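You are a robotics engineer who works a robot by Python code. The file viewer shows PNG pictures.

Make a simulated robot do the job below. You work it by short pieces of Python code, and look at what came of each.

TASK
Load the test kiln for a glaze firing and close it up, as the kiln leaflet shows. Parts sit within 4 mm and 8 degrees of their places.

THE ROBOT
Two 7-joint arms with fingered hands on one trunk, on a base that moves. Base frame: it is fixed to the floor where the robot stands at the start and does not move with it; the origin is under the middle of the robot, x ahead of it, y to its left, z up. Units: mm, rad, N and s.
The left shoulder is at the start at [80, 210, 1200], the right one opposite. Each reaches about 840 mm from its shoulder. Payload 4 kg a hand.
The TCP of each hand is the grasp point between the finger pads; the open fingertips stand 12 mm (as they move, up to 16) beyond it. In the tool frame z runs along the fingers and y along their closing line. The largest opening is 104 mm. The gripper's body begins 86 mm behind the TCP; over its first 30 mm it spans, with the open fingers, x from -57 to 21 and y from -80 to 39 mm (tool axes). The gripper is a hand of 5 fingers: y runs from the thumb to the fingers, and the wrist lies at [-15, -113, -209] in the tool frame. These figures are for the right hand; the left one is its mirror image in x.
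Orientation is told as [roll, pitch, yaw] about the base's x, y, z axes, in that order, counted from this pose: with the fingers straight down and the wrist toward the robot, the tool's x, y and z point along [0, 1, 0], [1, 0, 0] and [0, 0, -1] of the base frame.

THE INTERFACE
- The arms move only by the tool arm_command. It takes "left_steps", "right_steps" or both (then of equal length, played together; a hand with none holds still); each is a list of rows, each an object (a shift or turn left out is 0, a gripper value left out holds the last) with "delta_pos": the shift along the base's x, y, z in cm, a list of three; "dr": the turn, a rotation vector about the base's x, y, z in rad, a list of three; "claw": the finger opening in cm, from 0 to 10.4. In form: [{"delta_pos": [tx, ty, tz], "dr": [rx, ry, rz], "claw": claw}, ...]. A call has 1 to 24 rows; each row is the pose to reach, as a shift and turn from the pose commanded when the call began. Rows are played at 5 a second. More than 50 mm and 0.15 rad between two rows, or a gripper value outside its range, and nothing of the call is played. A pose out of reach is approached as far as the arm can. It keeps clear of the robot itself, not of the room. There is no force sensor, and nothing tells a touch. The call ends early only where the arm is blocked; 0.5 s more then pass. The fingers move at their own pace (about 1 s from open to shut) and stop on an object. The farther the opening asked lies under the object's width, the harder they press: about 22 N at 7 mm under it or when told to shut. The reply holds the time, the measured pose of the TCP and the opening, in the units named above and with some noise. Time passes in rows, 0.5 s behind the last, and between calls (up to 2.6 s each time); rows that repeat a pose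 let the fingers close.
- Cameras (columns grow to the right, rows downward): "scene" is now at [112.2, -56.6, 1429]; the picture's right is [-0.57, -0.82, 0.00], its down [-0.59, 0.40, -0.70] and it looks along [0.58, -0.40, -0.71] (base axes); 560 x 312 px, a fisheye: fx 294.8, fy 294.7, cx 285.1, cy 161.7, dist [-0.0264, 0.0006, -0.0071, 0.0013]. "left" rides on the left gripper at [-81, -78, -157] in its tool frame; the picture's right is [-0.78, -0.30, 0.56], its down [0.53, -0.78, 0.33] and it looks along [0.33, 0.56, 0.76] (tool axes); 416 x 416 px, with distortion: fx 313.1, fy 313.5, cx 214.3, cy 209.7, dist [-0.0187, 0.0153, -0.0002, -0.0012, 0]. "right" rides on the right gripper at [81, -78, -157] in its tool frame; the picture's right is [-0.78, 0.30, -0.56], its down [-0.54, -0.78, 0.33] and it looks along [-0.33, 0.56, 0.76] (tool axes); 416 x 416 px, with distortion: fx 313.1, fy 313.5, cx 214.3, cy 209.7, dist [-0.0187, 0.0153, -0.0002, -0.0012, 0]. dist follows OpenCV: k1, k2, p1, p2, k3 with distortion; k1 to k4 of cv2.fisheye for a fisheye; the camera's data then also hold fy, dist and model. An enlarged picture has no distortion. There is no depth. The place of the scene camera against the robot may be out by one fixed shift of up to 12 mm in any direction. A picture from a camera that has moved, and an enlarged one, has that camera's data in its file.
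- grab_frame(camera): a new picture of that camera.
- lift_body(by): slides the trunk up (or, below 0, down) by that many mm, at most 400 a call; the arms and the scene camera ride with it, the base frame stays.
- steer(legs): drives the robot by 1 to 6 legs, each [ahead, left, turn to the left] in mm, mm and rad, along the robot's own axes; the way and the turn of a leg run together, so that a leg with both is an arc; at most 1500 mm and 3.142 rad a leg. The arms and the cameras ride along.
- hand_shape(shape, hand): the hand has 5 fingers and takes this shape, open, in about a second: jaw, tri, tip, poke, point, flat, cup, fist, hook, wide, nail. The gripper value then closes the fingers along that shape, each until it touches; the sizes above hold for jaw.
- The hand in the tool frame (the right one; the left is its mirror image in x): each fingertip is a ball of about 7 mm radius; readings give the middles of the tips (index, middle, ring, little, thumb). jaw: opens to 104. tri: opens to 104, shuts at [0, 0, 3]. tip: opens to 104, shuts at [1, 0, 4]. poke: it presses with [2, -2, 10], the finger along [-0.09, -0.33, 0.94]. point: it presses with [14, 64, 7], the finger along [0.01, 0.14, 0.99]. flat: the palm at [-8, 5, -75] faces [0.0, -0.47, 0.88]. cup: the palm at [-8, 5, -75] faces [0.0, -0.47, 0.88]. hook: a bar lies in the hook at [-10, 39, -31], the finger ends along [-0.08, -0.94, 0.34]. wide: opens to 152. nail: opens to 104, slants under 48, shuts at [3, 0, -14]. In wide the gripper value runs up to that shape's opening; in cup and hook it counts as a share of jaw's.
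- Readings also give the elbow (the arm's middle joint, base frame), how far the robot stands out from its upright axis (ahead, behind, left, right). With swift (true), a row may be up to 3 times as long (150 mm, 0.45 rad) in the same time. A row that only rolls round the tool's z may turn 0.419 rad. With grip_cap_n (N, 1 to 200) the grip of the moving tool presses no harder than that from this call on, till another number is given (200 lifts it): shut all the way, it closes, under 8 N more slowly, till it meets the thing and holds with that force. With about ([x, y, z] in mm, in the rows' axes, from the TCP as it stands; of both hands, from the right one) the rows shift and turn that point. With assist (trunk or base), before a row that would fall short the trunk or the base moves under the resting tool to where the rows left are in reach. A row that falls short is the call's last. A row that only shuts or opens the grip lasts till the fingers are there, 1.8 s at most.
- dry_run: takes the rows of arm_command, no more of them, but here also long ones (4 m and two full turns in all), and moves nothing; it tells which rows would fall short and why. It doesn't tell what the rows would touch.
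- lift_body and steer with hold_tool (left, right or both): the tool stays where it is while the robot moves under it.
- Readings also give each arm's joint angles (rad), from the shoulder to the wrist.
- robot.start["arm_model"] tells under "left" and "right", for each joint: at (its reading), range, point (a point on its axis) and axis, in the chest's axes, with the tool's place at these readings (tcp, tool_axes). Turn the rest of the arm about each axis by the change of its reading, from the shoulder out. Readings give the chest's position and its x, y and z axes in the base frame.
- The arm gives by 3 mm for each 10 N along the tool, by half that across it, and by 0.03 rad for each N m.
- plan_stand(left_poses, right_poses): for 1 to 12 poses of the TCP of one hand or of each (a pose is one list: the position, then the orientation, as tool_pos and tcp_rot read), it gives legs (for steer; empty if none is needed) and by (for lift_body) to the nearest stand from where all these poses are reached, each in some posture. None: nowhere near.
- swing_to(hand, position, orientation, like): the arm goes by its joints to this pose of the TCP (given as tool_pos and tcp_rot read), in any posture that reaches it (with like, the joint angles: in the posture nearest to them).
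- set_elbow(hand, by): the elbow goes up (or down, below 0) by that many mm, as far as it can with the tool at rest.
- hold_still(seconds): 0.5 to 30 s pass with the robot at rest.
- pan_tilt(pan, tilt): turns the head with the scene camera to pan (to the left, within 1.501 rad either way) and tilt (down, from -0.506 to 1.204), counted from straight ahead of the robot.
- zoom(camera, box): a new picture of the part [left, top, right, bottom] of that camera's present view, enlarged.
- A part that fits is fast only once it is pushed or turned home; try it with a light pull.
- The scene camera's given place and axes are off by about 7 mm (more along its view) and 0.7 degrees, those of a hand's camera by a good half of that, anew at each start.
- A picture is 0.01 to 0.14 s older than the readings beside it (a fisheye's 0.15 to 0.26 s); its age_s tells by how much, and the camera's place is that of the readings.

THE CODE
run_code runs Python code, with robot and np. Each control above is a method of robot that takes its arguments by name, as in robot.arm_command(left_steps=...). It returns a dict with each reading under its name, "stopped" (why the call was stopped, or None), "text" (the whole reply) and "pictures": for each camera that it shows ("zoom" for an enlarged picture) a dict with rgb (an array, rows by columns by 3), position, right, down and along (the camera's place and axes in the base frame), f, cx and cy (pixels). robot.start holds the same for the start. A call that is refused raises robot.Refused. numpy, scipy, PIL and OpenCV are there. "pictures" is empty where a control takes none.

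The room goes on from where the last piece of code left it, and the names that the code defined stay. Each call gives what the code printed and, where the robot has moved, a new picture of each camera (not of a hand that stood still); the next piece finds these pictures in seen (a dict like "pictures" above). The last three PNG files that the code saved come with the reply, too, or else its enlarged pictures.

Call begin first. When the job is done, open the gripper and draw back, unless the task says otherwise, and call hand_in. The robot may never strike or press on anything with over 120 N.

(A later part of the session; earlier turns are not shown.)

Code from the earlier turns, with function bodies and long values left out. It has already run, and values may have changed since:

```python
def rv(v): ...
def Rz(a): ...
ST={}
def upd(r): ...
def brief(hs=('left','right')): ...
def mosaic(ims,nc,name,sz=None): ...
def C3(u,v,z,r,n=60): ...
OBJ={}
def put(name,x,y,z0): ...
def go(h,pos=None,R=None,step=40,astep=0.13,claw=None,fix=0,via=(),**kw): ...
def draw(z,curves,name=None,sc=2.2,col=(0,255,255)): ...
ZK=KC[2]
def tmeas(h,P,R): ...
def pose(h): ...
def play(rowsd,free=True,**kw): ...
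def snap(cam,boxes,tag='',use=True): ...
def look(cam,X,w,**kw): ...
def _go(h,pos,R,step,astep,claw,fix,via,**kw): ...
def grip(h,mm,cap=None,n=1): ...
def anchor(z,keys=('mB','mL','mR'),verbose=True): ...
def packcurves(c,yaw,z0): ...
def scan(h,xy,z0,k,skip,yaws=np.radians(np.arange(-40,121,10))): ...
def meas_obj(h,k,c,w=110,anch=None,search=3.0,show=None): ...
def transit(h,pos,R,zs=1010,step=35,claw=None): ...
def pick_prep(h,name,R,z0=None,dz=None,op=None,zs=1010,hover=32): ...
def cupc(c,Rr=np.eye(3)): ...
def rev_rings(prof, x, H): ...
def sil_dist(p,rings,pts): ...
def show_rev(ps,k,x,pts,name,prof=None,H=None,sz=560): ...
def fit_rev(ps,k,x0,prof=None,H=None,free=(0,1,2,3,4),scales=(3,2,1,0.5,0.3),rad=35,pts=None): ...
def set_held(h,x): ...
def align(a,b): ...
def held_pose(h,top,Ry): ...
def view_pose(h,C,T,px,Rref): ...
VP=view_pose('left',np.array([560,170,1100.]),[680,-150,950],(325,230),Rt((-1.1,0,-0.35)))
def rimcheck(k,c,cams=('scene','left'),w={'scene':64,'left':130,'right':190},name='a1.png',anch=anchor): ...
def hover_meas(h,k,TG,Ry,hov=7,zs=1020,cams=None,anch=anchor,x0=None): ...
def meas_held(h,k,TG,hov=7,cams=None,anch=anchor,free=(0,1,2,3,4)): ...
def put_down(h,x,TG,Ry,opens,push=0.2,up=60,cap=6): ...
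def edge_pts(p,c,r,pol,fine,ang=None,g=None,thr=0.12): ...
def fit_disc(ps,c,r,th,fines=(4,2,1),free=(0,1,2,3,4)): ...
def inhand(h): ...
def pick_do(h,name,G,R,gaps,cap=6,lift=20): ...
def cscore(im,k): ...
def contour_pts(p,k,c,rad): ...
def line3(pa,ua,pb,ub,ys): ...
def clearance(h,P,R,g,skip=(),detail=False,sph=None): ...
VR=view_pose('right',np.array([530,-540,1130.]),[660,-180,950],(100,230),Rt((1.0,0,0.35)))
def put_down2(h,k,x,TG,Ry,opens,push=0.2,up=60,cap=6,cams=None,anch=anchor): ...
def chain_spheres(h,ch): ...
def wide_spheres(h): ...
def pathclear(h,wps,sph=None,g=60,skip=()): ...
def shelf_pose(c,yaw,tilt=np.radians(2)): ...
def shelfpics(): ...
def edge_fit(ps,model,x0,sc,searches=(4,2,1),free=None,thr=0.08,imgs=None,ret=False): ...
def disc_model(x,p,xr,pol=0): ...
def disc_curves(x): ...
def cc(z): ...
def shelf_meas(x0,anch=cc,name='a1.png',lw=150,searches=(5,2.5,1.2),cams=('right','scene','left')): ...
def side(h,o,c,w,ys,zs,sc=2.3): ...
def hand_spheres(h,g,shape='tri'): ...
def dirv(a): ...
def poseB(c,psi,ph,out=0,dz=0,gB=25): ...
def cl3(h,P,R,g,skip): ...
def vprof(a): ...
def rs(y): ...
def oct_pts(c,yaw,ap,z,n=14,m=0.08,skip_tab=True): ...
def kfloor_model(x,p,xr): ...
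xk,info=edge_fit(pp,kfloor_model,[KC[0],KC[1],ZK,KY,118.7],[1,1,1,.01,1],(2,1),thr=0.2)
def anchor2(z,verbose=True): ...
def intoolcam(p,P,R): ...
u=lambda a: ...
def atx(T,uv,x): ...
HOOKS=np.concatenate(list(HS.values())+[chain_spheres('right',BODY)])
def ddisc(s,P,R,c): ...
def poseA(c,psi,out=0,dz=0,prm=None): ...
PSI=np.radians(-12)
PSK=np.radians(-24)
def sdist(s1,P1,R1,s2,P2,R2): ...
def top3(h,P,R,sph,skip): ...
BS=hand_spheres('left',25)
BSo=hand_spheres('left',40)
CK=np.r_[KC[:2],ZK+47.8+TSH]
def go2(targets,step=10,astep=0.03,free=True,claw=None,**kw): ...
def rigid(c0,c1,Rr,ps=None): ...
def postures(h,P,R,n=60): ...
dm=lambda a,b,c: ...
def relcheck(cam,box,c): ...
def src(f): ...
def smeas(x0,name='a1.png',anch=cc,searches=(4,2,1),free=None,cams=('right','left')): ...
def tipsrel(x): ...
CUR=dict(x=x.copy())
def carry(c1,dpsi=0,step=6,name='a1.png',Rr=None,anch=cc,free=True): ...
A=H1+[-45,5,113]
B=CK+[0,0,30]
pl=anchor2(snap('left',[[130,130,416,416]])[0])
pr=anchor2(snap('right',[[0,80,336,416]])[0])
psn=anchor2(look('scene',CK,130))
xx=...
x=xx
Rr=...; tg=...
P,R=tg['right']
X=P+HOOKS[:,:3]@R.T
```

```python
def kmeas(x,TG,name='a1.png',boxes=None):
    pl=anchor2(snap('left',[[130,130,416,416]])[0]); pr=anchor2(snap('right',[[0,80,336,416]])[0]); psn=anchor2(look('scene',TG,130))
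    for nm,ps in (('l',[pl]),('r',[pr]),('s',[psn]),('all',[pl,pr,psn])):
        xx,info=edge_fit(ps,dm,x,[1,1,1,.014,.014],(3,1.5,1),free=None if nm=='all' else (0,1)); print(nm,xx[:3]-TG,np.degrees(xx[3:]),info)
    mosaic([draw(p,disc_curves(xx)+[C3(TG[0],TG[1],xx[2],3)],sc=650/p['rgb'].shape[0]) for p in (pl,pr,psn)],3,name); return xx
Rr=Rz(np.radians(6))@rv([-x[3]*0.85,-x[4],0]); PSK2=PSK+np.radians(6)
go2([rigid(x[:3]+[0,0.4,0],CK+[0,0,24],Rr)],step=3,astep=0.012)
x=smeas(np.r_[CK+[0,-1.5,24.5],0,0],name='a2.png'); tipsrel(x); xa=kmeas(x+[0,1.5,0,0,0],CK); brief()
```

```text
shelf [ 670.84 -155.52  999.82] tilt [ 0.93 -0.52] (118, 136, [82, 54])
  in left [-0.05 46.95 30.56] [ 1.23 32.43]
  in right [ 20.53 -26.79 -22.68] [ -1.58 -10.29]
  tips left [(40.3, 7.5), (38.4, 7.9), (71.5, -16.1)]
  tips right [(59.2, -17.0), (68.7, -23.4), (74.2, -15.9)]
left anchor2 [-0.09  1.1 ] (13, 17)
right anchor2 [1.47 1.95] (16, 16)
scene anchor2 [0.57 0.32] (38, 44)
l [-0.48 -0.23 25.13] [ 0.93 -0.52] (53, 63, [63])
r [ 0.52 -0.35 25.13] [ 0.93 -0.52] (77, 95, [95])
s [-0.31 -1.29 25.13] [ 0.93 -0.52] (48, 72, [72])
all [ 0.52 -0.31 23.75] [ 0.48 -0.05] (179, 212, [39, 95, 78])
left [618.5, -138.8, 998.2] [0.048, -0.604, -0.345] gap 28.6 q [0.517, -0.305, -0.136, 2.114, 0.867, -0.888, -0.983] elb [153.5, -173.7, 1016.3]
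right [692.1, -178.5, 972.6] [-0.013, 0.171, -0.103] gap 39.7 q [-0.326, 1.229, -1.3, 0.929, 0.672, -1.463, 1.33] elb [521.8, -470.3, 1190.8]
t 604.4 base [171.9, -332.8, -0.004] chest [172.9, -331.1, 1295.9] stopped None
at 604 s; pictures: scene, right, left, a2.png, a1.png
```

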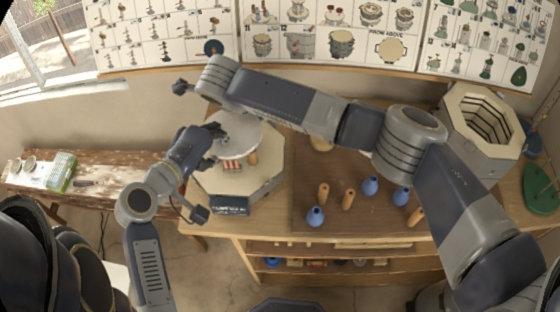

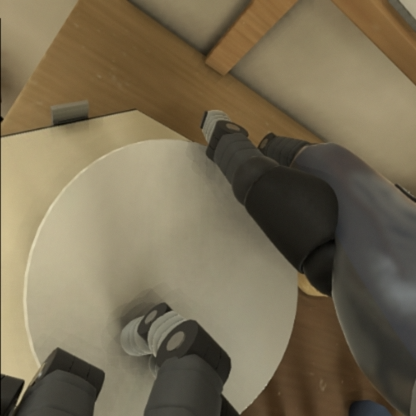

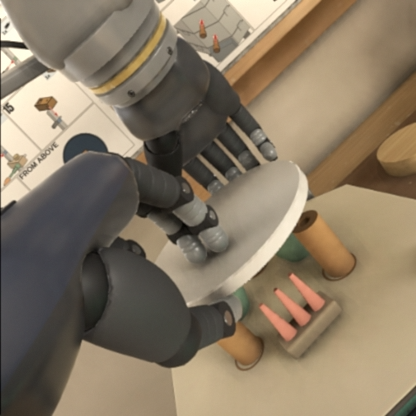

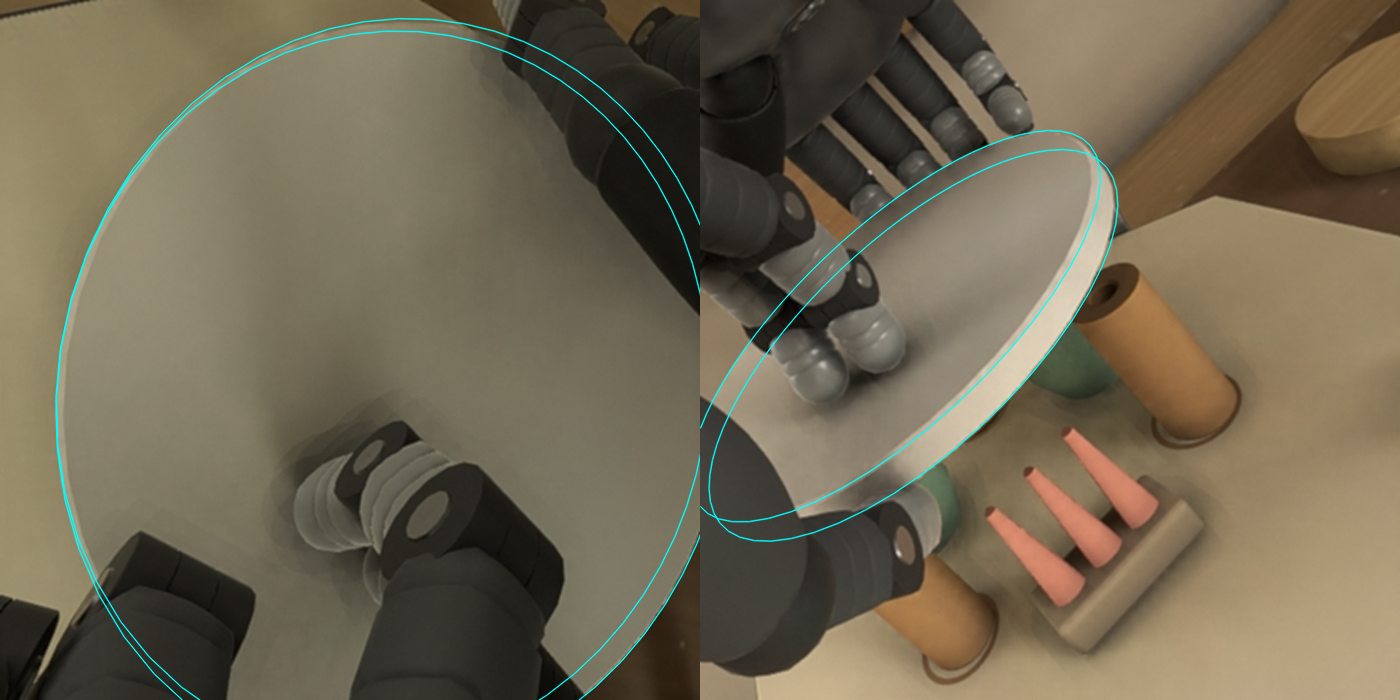

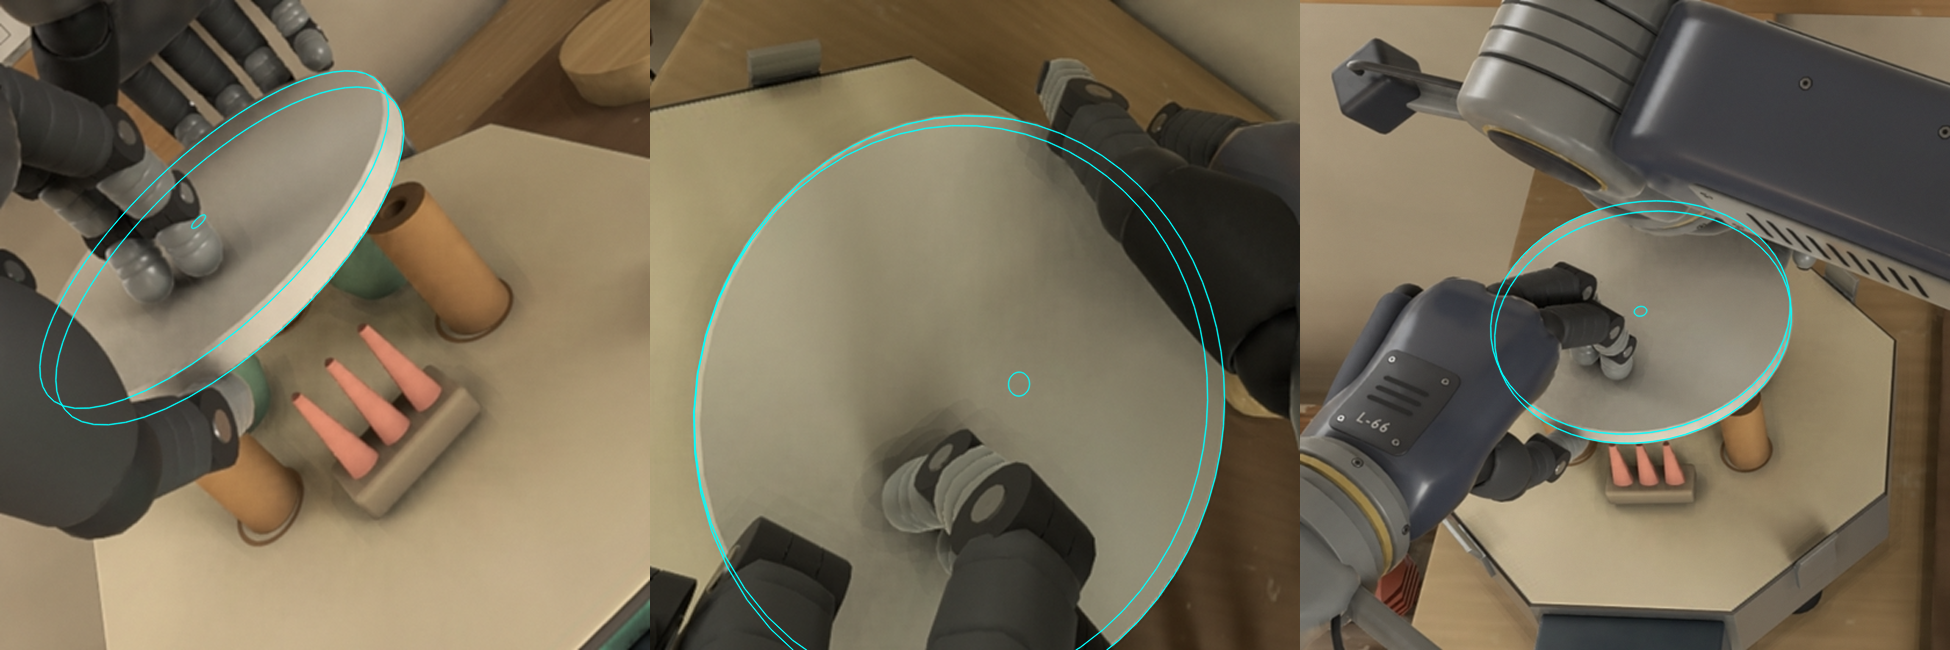

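```python
go2([rigid(xa[:3]*[1,1,0]+[-0.2,0,CK[2]+24.2],CK+[0,0,5],rv([-0.004,0,0]))],step=3,astep=0.012)
x=smeas(np.r_[CK+[0,-1,5],0,0],name='a2.png'); tipsrel(x); xa=kmeas(np.r_[CK+[0,0,5],x[3:]],CK); brief()
```

```text
shelf [ 671.07 -154.37  980.05] tilt [ 0.31 -0.55] (137, 145, [83, 62])
  in left [ 0.92 46.85 30.92] [ 1.64 32.3 ]
  in right [ 21.59 -26.41 -22.29] [ -1.16 -10.31]
  tips left [(39.6, 7.0), (37.7, 7.1), (72.3, -14.6)]
  tips right [(59.8, -17.5), (68.8, -23.2), (74.6, -15.8)]
left anchor2 [-0.44  1.66] (23, 23)
right anchor2 [0.74 1.44] (20, 20)
scene anchor2 [0.78 0.28] (41, 48)
l [0.14 0.41 5.  ] [ 0.31 -0.55] (59, 62, [62])
r [0.21 0.36 5.  ] [ 0.31 -0.55] (91, 92, [92])
s [-0.49 -0.96  5.  ] [ 0.31 -0.55] (69, 81, [81])
all [0.15 0.34 5.07] [ 0.39 -0.7 ] (171, 187, [61, 92, 34])
left [618.5, -138.2, 978.4] [0.045, -0.606, -0.336] gap 24.2 q [0.51, -0.335, -0.127, 2.063, 0.922, -0.833, -1.063] elb [146.8, -179.0, 1019.7]
right [690.8, -179.0, 953.2] [-0.014, 0.17, -0.103] gap 39.7 q [-0.333, 1.196, -1.307, 0.908, 0.651, -1.426, 1.337] elb [517.9, -469.9, 1179.5]
t 606.3 base [171.9, -332.8, -0.004] chest [172.9, -331.1, 1295.9] stopped None
at 606 s; pictures: scene, right, left, a2.png, a1.png
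```

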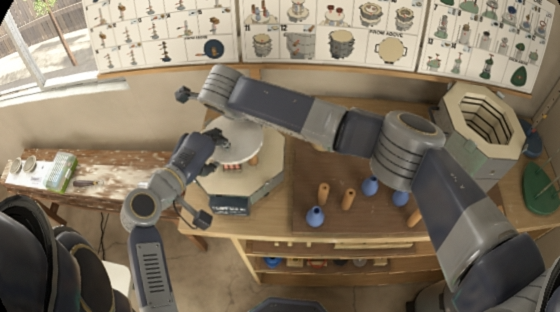

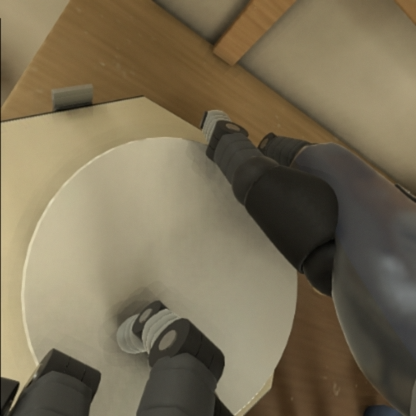

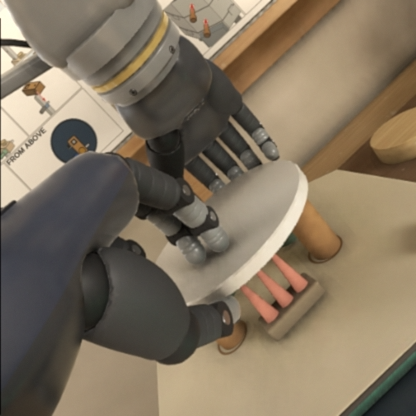

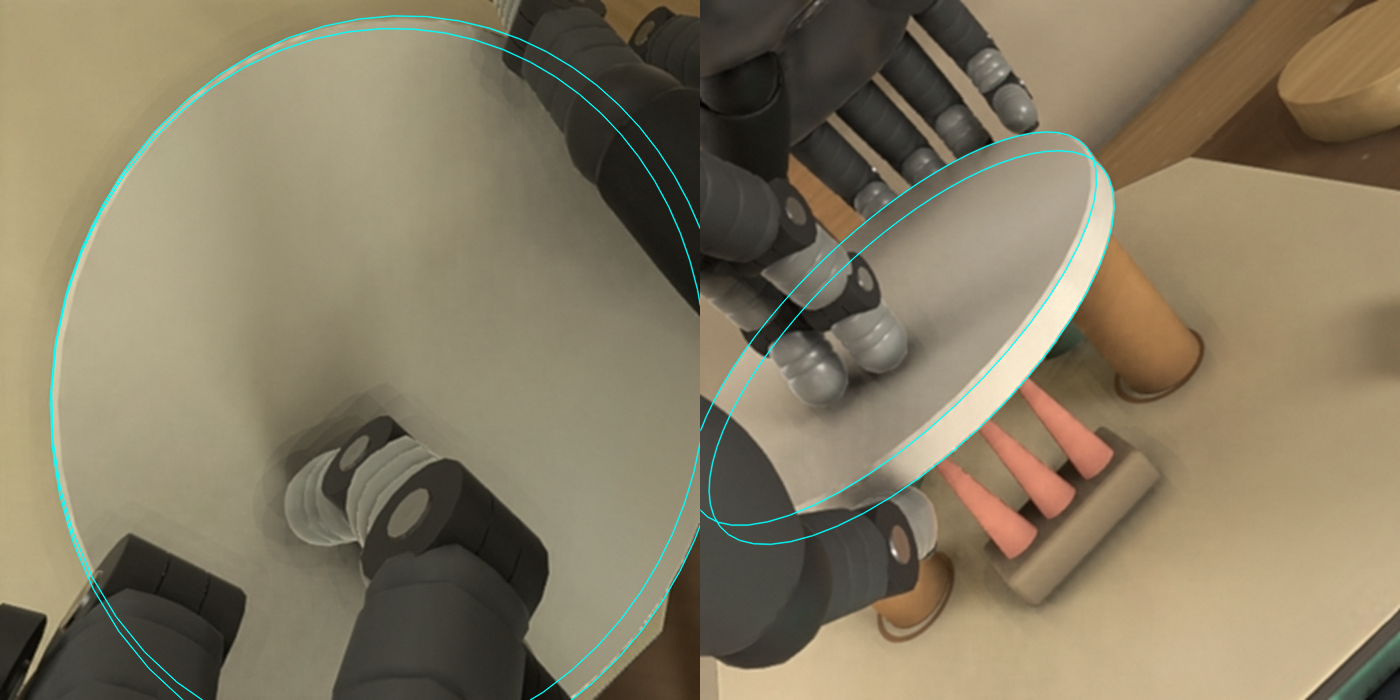

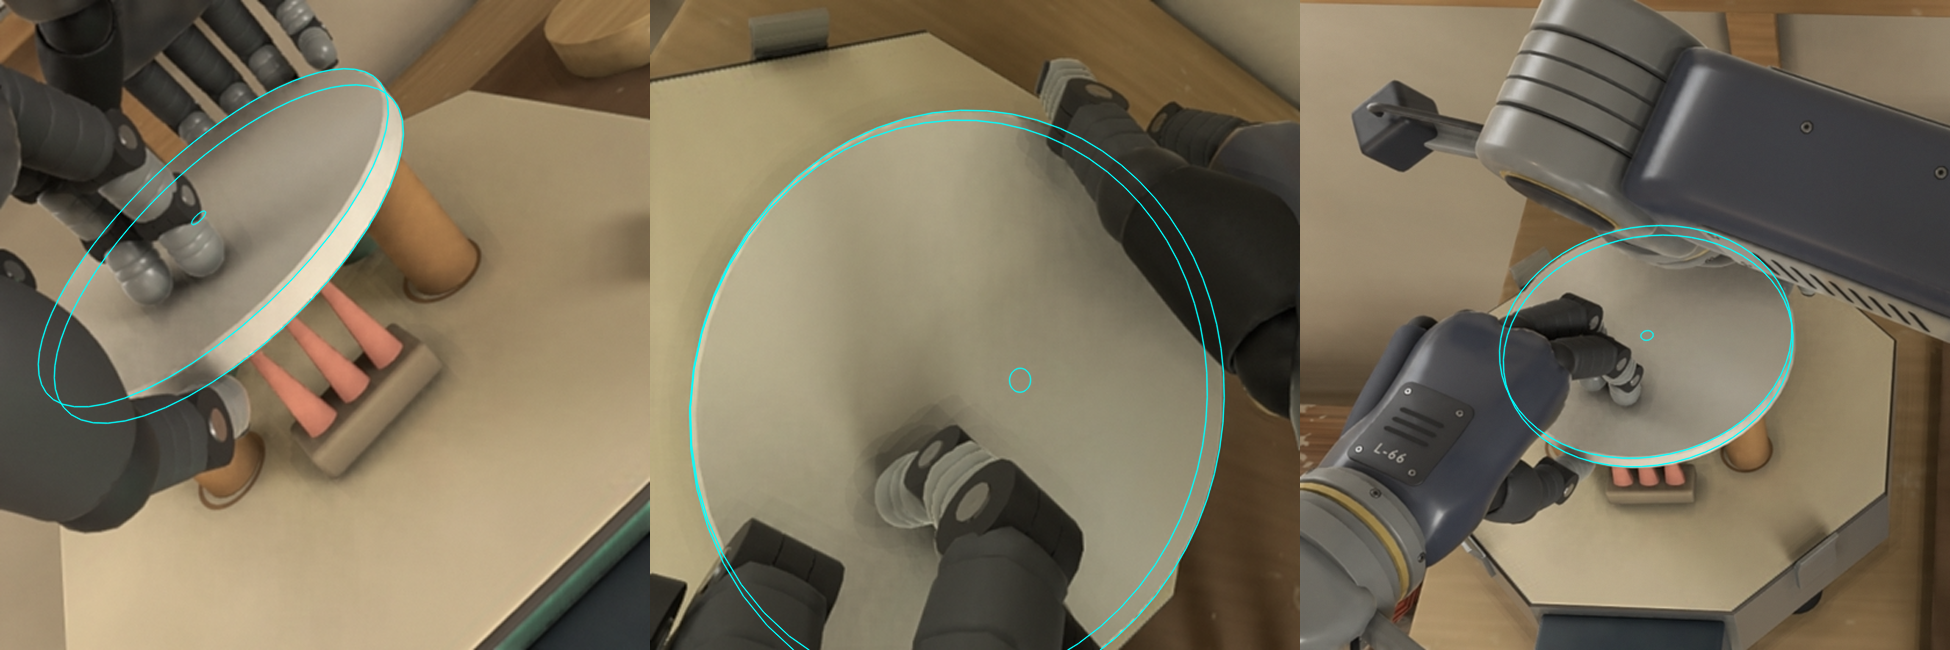

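```python
go2([rigid(CK+[0,0,5],CK+[0,0,-0.3],np.eye(3))],step=1.5,free=False)
x=smeas(np.r_[CK+[0,-1,0],0,0],name='a2.png'); tipsrel(x)
P,R=pose('right'); go('right',P+[0,0,-2]+dirv(PSK2)*0.5,R,step=1,free=False)
x=smeas(x,name='a2.png'); tipsrel(x); print(ST['right_fingertips'])
for g in (26,31,38): grip('left',g); print(ST['left_finger_gap'])
x=smeas(x,name='a2.png'); tipsrel(x); xa=kmeas(np.r_[CK,0,0],CK); brief()
```

```text
shelf [ 670.96 -154.64  975.46] tilt [ 0.04 -0.26] (144, 150, [84, 66])
  in left [ 0.82 47.26 30.44] [ 1.98 32.5 ]
  in right [ 21.4  -26.41 -22.69] [ -0.85 -10.02]
  tips left [(39.5, 6.8), (38.1, 7.8), (71.3, -15.7)]
  tips right [(59.6, -15.3), (68.7, -23.5), (74.4, -16.2)]
shelf [ 671.08 -154.48  975.42] tilt [ 0.09 -0.14] (140, 150, [83, 67])
  in left [ 1.02 47.29 30.51] [ 1.96 32.6 ]
  in right [ 21.75 -26.9  -24.35] [-0.88 -9.86]
  tips left [(39.6, 6.8), (38.1, 7.8), (71.3, -15.8)]
  tips right [(57.6, -17.7), (69.1, -25.0), (74.8, -17.7)]
[[8.0, 31.2, -16.3], [-10.9, 37.3, -9.7], [-28.1, 31.0, -15.7], [-47.0, 22.1, -30.1], [50.0, 48.2, -41.9]]
27.6
30.9
38.5
shelf [ 669.7  -154.37  978.61] tilt [-0.07 -0.36] (141, 151, [75, 76])
  in left [ 0.81 48.01 27.12] [ 2.05 32.39]
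  in right [ 21.68 -28.8  -27.25] [ -0.74 -10.08]
  tips left [(33.5, 5.8), (31.4, 7.3), (75.1, -22.3)]
  tips right [(60.4, -21.6), (70.2, -28.5), (75.7, -21.2)]
left anchor2 [-1.05  2.35] (21, 22)
right anchor2 [2.32 0.24] (16, 18)
scene anchor2 [0.75 0.46] (40, 48)
l [ 3.45 -0.75  0.  ] [0. 0.] (24, 35, [35])
r [ 1.58 -0.38  0.  ] [0. 0.] (78, 92, [92])
s [ 0.84 -0.28  0.  ] [0. 0.] (56, 81, [81])
all [ 0.49 -0.87  0.77] [ 0.39 -0.13] (154, 200, [22, 93, 85])
left [617.8, -138.8, 971.9] [0.046, -0.604, -0.337] gap 38.5 q [0.506, -0.339, -0.127, 2.046, 0.929, -0.82, -1.079] elb [143.4, -177.0, 1021.2]
right [689.8, -179.7, 946.8] [-0.011, 0.163, -0.102] gap 40.2 q [-0.33, 1.185, -1.311, 0.904, 0.639, -1.412, 1.34] elb [516.0, -471.8, 1177.4]
t 610.8 base [171.9, -332.8, -0.004] chest [173.5, -330.8, 1297.2] stopped None
at 611 s; pictures: scene, right, left, a2.png, a1.png
```

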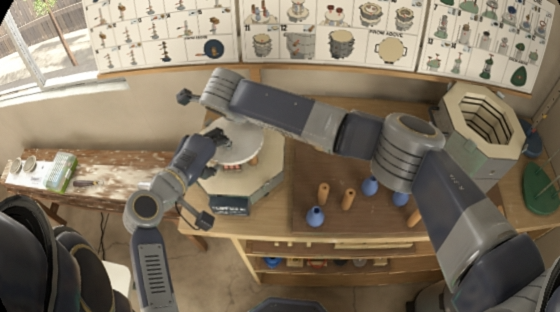

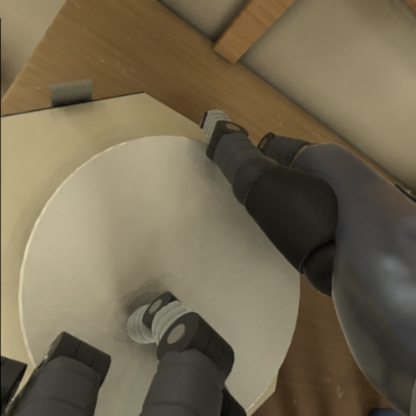

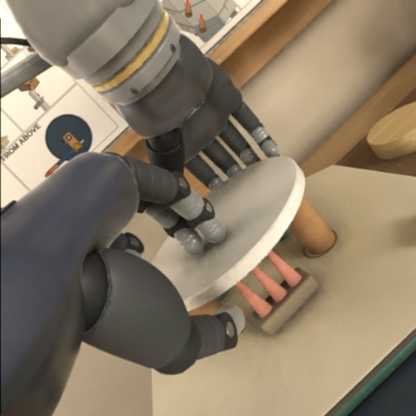

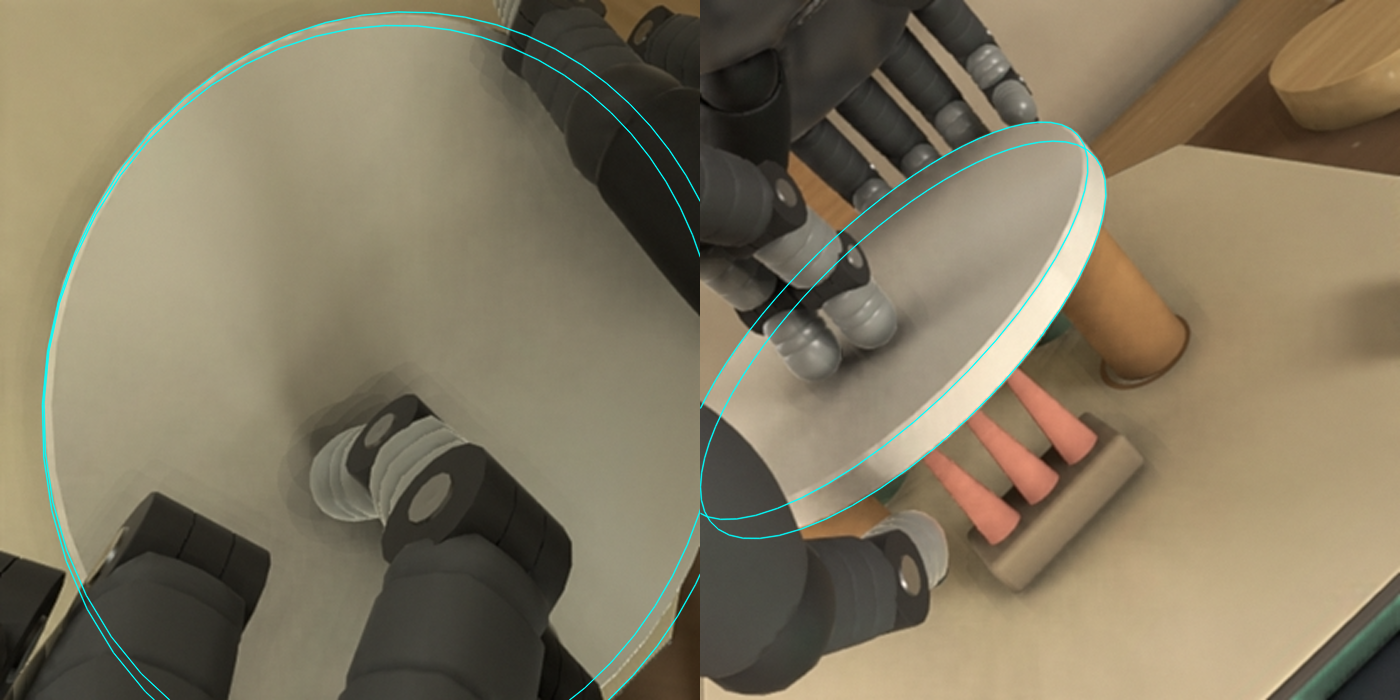

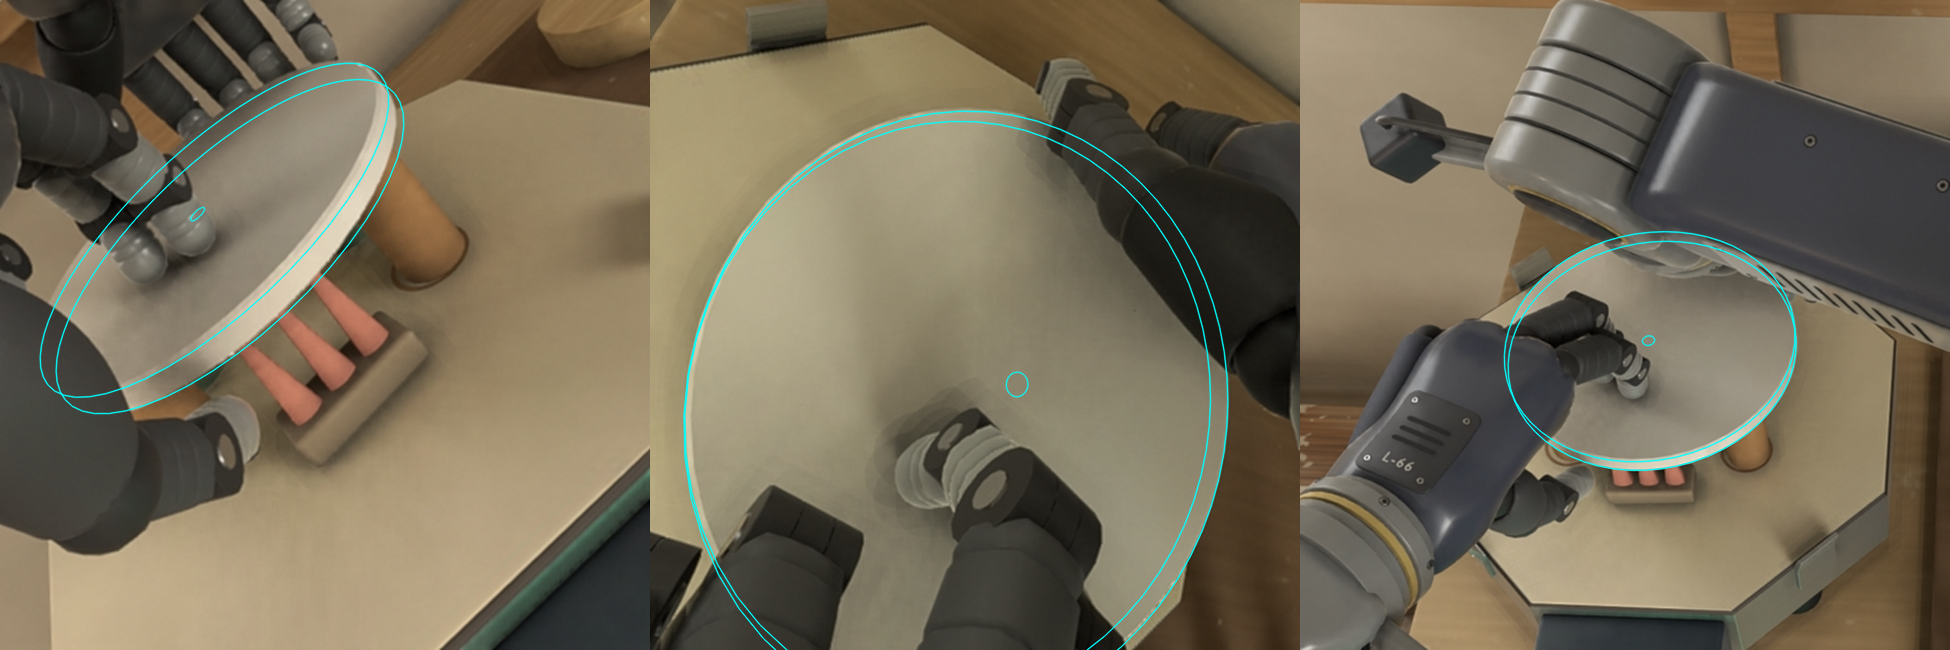

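```python
upd(robot.hold_still(seconds=1)); brief(); print(pose('left')[0],pose('right')[0])
x=smeas(x,name='a2.png'); tipsrel(x)
for k,b in (('left',[130,130,416,416]),('right',[0,80,336,416])):
    p=cc(snap(k,[b])[0]); xx,info=edge_fit([p],kfloor_model,xk,[1,1,1,.01,1],(4,2,0.8),free=(0,1,2),thr=0.2); print(k,'floor seen at',xx-xk,info)
p=anchor2(look('scene',CK,110)); xx,info=edge_fit([p],dm,np.r_[CK,0,0],[1,1,1,.014,.014],(3,1.5,1),free=(0,1,2)); print(xx[:3]-CK,info); draw(p,disc_curves(np.r_[CK,0,0]),'a1.png',sc=1.8);
```

```text
left [617.8, -138.7, 972.0] [0.048, -0.602, -0.334] gap 38.5 q [0.508, -0.339, -0.126, 2.047, 0.929, -0.822, -1.079] elb [143.4, -177.0, 1021.2]
right [689.9, -179.7, 946.7] [-0.011, 0.163, -0.102] gap 40.2 q [-0.332, 1.185, -1.311, 0.904, 0.639, -1.412, 1.34] elb [516.0, -471.8, 1177.4]
t 611.8 base [171.9, -332.8, -0.004] chest [173.5, -330.8, 1297.2] stopped None
[ 617.25 -138.15  973.45] [ 691.13 -178.74  947.16]
shelf [ 669.56 -154.46  978.6 ] tilt [-0.07 -0.3 ] (140, 153, [77, 76])
  in left [ 0.68 47.92 27.07] [ 2.07 32.43]
  in right [ 21.57 -28.93 -27.21] [ -0.73 -10.03]
  tips left [(33.4, 5.8), (32.2, 7.3), (75.0, -22.4)]
  tips right [(60.5, -21.6), (70.3, -28.4), (75.8, -21.2)]
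left floor seen at [-0.6  -0.86  2.11  0.    0.  ] (29, 29, [29])
right floor seen at [-1.31 -0.58 -1.15  0.    0.  ] (19, 20, [20])
scene anchor2 [0.2  0.53] (27, 27)
[-1.54 -1.85  3.19] (78, 88, [88])
at 612 s; pictures: scene, a2.png, a1.png
```

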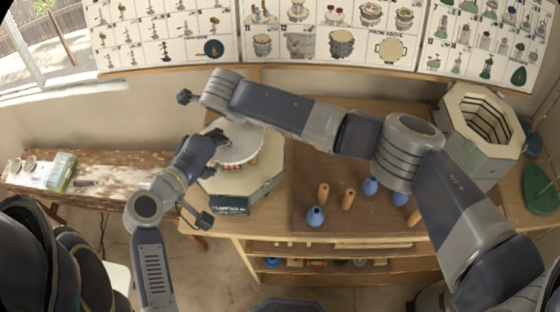

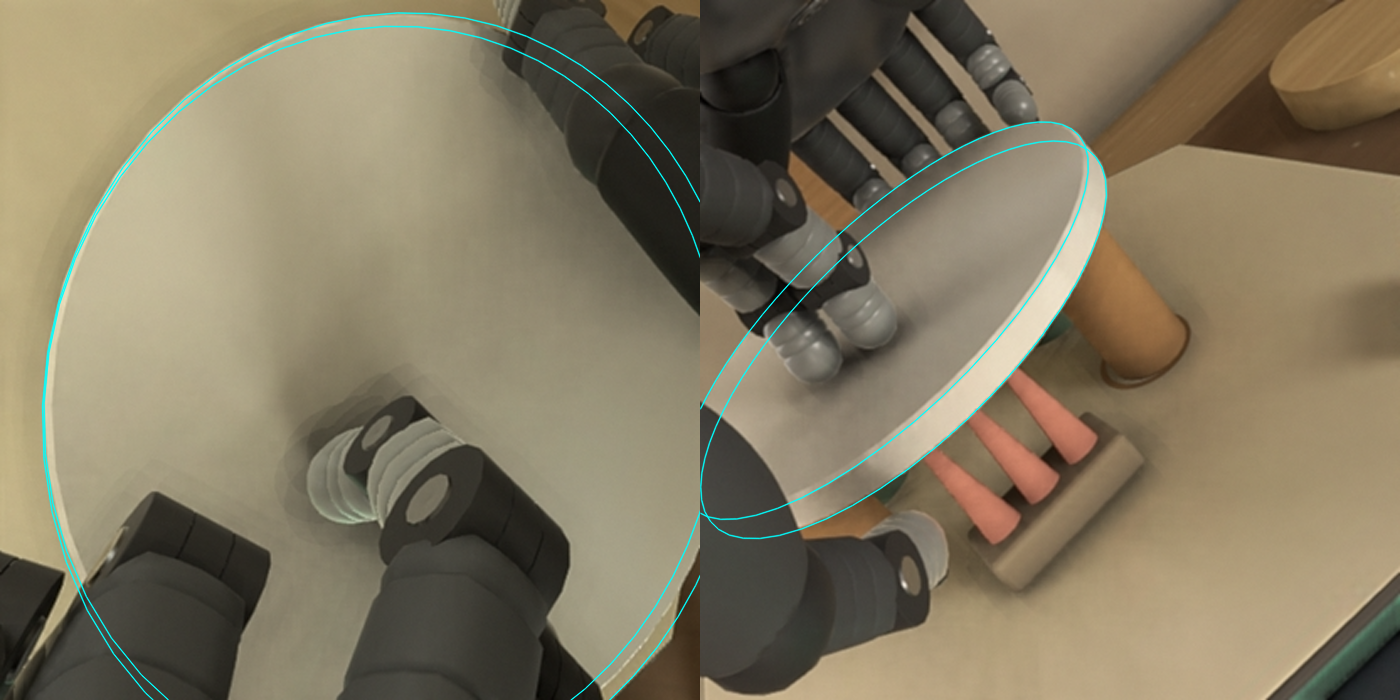

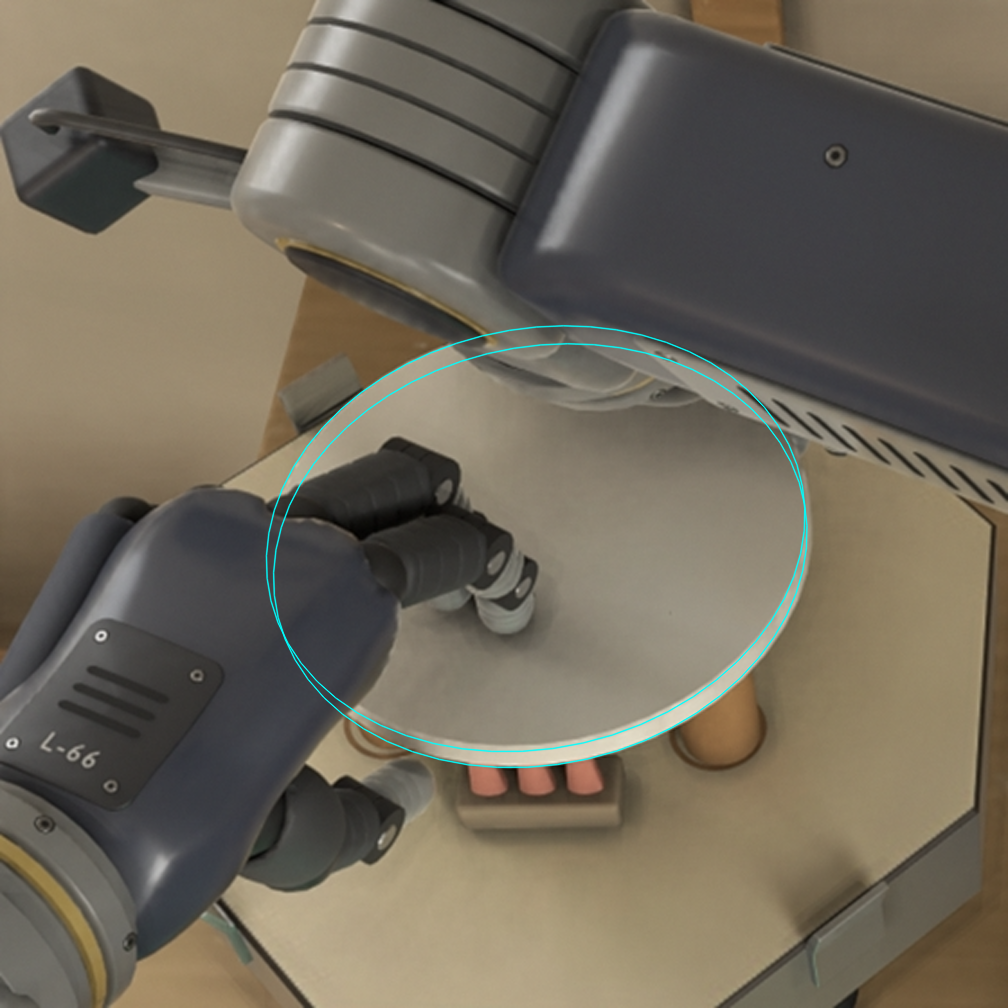

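```python
Pl,Rl=pose('left'); Pr,Rr_=pose('right'); d=dirv(PSK2)
go2([dict(left=(Pl+[0,0,3],Rl),right=(Pr+[0,0,3],Rr_))],step=1.5,free=False)
x=smeas(x-[0,0,0,0,0],name='a2.png'); tipsrel(x)
go2([dict(left=(Pl+[0,0,5]-d*18,Rl),right=(Pr+[0,0,3]+d*24,Rr_))],step=4,free=True)
x=smeas(x,name='a2.png'); tipsrel(x)
print(clearance('right',*pose('right'),60,sph=HOOKS,detail=True,skip=('H1',))); brief()
```

```text
shelf [ 669.55 -154.57  978.44] tilt [-0.08 -0.79] (131, 151, [77, 74])
  in left [ 0.8  46.16 29.66] [ 1.94 32.01]
  in right [ 21.68 -28.33 -24.02] [ -0.76 -10.46]
  tips left [(33.4, 9.3), (32.1, 10.7), (75.2, -18.5)]
  tips right [(60.2, -19.1), (70.1, -25.6), (75.7, -18.4)]
shelf [ 669.74 -154.64  977.49] tilt [-0.12 -0.23] (104, 125, [31, 94])
  in left [ 0.35 59.39 42.47] [ 2.19 32.4 ]
  in right [ 26.85 -50.96 -19.1 ] [-0.65 -9.86]
  tips left [(50.9, 12.0), (50.1, 13.5), (93.1, -16.1)]
  tips right [(84.1, -17.5), (93.4, -24.0), (97.3, -16.8)]
{'v1': 223.42986158351297, 'v3': 340.03353838765383, 'L1': 189.88951428040403, 'L2': 237.35028237431013, 'L3': 394.64710836427275, 'b1': 440.63251529448746, 'b2': 503.51695750184916, 'p1': 575.4803385777822, 'p2': 633.323329759677, 'H2': 221.74410652601034, 'rings': 362.4248625598857, 'block': 567.803626684972, 'kiln': 27.963660678629367, 'pack': 91.96104659931504, 'cL': 54.18403436974204, 'cR': 27.391958879097068, 'SB': 22.811360845169162, 'SL': 88.65386630941113, 'SR': 70.12108274829095, 'v2': 260.19363041855576, 'cabinet': 720.281928568237, 'leaflet': 51.2750143614965}
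left [600.5, -133.4, 978.9] [0.048, -0.602, -0.334] gap 38.5 q [0.513, -0.389, -0.077, 2.098, 0.974, -0.864, -1.117] elb [134.6, -186.2, 1026.5]
right [714.3, -187.0, 950.5] [-0.013, 0.166, -0.101] gap 40.2 q [-0.33, 1.203, -1.288, 0.829, 0.651, -1.374, 1.272] elb [519.5, -469.2, 1184.5]
t 614.3 base [171.9, -332.8, -0.004] chest [173.5, -330.8, 1297.2] stopped None
at 614 s; pictures: scene, right, left, a2.png
```

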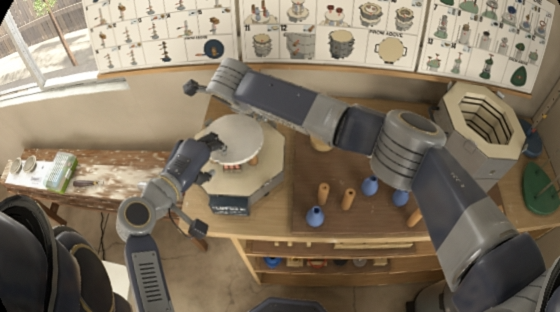

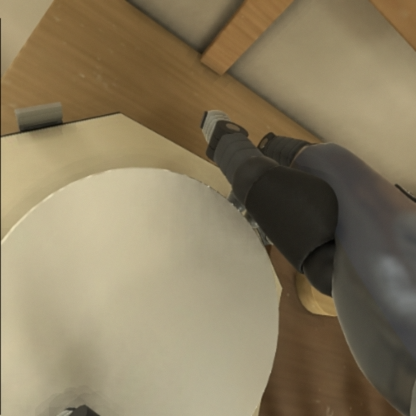

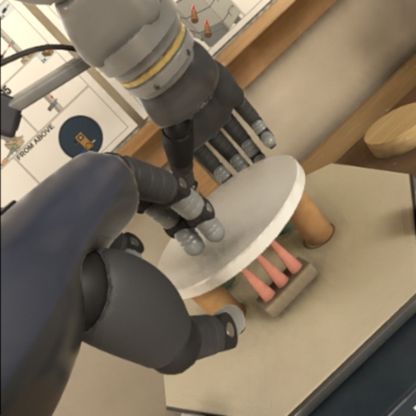

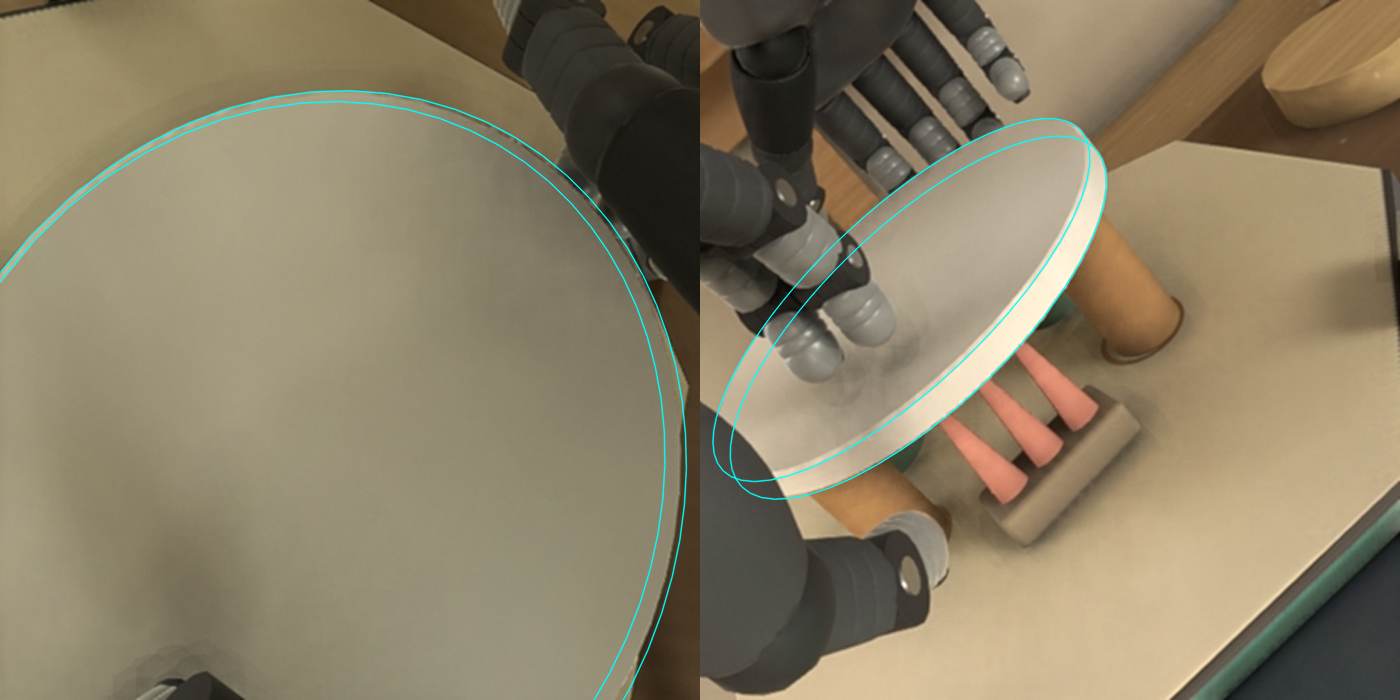

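```python
Pl,Rl=pose('left'); Pr,Rr_=pose('right')
print(pathclear('right',[(Pr+d*2+[0,0,50],Rr_),(Pr+[-30,-120,80],Rr_)],sph=HOOKS,skip=('H1',)))
go2([dict(left=(Pl+[0,0,15]-d*25,Rl),right=(Pr+[0,0,15]+d*2,Rr_)),dict(left=(Pl+[0,0,40]-d*40,Rl),right=(Pr+[0,0,50]+d*2,Rr_))],step=10)
put('H1',CK[0],CK[1],CK[2]-7.5)
go('right',Pr+[-40,-170,90],Rr_,step=25)
print(VP,VR); brief()
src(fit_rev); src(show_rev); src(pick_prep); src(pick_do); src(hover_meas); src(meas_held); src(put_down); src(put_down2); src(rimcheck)
```

```text
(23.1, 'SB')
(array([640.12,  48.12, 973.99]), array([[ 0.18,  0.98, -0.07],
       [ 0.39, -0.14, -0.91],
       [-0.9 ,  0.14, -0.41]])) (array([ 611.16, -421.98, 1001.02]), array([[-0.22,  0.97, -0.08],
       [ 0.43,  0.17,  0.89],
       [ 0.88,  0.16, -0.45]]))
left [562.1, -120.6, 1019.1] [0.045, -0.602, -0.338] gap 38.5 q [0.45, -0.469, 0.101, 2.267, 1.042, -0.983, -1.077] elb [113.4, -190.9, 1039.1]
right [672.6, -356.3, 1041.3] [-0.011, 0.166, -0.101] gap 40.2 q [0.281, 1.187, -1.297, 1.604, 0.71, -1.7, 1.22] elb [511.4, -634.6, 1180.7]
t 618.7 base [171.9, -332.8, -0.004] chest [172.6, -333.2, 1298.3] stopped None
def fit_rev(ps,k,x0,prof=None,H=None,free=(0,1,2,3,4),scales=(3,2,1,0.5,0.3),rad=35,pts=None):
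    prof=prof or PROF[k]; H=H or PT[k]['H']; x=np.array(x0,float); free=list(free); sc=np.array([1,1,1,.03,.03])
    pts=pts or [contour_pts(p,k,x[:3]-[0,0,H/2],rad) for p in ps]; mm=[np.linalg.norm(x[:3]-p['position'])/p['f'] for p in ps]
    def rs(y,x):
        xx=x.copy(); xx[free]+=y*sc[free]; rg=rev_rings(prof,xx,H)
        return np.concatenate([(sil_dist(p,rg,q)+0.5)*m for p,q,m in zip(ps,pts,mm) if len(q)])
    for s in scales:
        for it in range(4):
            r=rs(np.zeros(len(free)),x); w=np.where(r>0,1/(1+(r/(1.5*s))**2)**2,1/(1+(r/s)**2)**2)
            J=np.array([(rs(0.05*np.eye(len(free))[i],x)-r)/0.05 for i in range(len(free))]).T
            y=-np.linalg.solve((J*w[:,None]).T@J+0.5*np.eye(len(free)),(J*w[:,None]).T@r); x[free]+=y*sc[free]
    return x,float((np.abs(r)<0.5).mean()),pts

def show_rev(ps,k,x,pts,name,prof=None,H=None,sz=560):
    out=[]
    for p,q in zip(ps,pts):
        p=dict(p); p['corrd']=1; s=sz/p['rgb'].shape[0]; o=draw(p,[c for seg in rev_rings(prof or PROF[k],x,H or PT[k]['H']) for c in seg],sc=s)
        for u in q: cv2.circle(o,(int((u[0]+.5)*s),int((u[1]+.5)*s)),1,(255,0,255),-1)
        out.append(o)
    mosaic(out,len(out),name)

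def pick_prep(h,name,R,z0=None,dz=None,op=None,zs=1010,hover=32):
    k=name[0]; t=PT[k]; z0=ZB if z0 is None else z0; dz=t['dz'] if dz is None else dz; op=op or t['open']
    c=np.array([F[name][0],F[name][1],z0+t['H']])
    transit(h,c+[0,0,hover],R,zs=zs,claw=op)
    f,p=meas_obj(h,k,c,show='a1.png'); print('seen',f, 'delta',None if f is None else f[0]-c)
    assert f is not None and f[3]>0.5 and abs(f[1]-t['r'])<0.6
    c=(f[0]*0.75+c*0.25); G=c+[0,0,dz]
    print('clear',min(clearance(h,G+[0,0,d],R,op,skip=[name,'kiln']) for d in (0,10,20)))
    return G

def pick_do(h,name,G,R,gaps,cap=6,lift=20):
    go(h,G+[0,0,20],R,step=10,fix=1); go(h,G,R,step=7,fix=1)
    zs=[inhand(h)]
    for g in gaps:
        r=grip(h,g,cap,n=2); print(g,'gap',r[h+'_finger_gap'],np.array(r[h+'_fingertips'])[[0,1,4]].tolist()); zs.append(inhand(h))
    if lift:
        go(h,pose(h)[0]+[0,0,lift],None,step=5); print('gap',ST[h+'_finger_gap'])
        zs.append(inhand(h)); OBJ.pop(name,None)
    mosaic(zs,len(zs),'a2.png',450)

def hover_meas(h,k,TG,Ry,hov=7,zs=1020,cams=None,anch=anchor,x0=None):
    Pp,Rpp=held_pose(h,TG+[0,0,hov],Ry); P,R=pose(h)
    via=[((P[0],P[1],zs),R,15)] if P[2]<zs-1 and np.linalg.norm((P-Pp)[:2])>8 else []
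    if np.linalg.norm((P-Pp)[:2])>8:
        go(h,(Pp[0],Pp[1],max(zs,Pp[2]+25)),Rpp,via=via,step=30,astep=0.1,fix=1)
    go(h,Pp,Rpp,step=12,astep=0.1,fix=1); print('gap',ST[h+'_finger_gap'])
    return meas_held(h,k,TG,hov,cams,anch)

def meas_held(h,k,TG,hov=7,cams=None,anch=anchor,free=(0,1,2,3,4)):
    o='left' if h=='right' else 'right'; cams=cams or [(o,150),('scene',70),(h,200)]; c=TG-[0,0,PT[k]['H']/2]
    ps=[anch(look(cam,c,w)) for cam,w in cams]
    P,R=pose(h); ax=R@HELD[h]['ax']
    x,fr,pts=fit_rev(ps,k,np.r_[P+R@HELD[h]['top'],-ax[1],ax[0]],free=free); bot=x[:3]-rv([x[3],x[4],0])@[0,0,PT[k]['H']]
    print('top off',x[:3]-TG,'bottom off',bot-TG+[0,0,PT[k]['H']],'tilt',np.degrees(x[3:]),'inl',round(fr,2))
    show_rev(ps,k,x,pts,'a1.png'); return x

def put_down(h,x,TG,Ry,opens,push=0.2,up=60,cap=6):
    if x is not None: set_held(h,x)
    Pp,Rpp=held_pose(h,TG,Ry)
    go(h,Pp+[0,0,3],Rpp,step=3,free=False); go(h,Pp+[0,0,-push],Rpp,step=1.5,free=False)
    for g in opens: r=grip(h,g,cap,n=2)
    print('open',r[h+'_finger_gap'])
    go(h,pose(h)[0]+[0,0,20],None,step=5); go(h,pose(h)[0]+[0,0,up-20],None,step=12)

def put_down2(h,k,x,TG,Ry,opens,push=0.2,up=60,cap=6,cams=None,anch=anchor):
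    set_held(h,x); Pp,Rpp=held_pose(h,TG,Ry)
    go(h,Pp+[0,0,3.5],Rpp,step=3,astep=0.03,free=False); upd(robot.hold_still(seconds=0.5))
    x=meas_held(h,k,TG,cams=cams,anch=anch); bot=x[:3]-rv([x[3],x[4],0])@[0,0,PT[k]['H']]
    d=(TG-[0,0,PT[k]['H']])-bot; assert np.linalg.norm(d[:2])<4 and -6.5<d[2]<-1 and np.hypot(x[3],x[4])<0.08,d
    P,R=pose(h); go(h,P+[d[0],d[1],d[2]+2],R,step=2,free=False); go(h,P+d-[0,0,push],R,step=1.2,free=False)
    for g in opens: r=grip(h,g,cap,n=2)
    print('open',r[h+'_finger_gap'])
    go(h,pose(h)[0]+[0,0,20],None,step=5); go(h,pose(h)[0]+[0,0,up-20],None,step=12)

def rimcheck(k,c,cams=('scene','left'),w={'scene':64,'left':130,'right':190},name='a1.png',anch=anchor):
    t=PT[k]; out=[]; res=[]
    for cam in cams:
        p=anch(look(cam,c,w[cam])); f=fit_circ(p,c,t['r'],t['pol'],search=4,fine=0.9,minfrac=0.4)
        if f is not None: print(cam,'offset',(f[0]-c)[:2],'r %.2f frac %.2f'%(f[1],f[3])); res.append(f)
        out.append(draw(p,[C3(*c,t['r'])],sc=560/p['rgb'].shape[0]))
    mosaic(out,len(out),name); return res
at 619 s; pictures: scene, right, left
```

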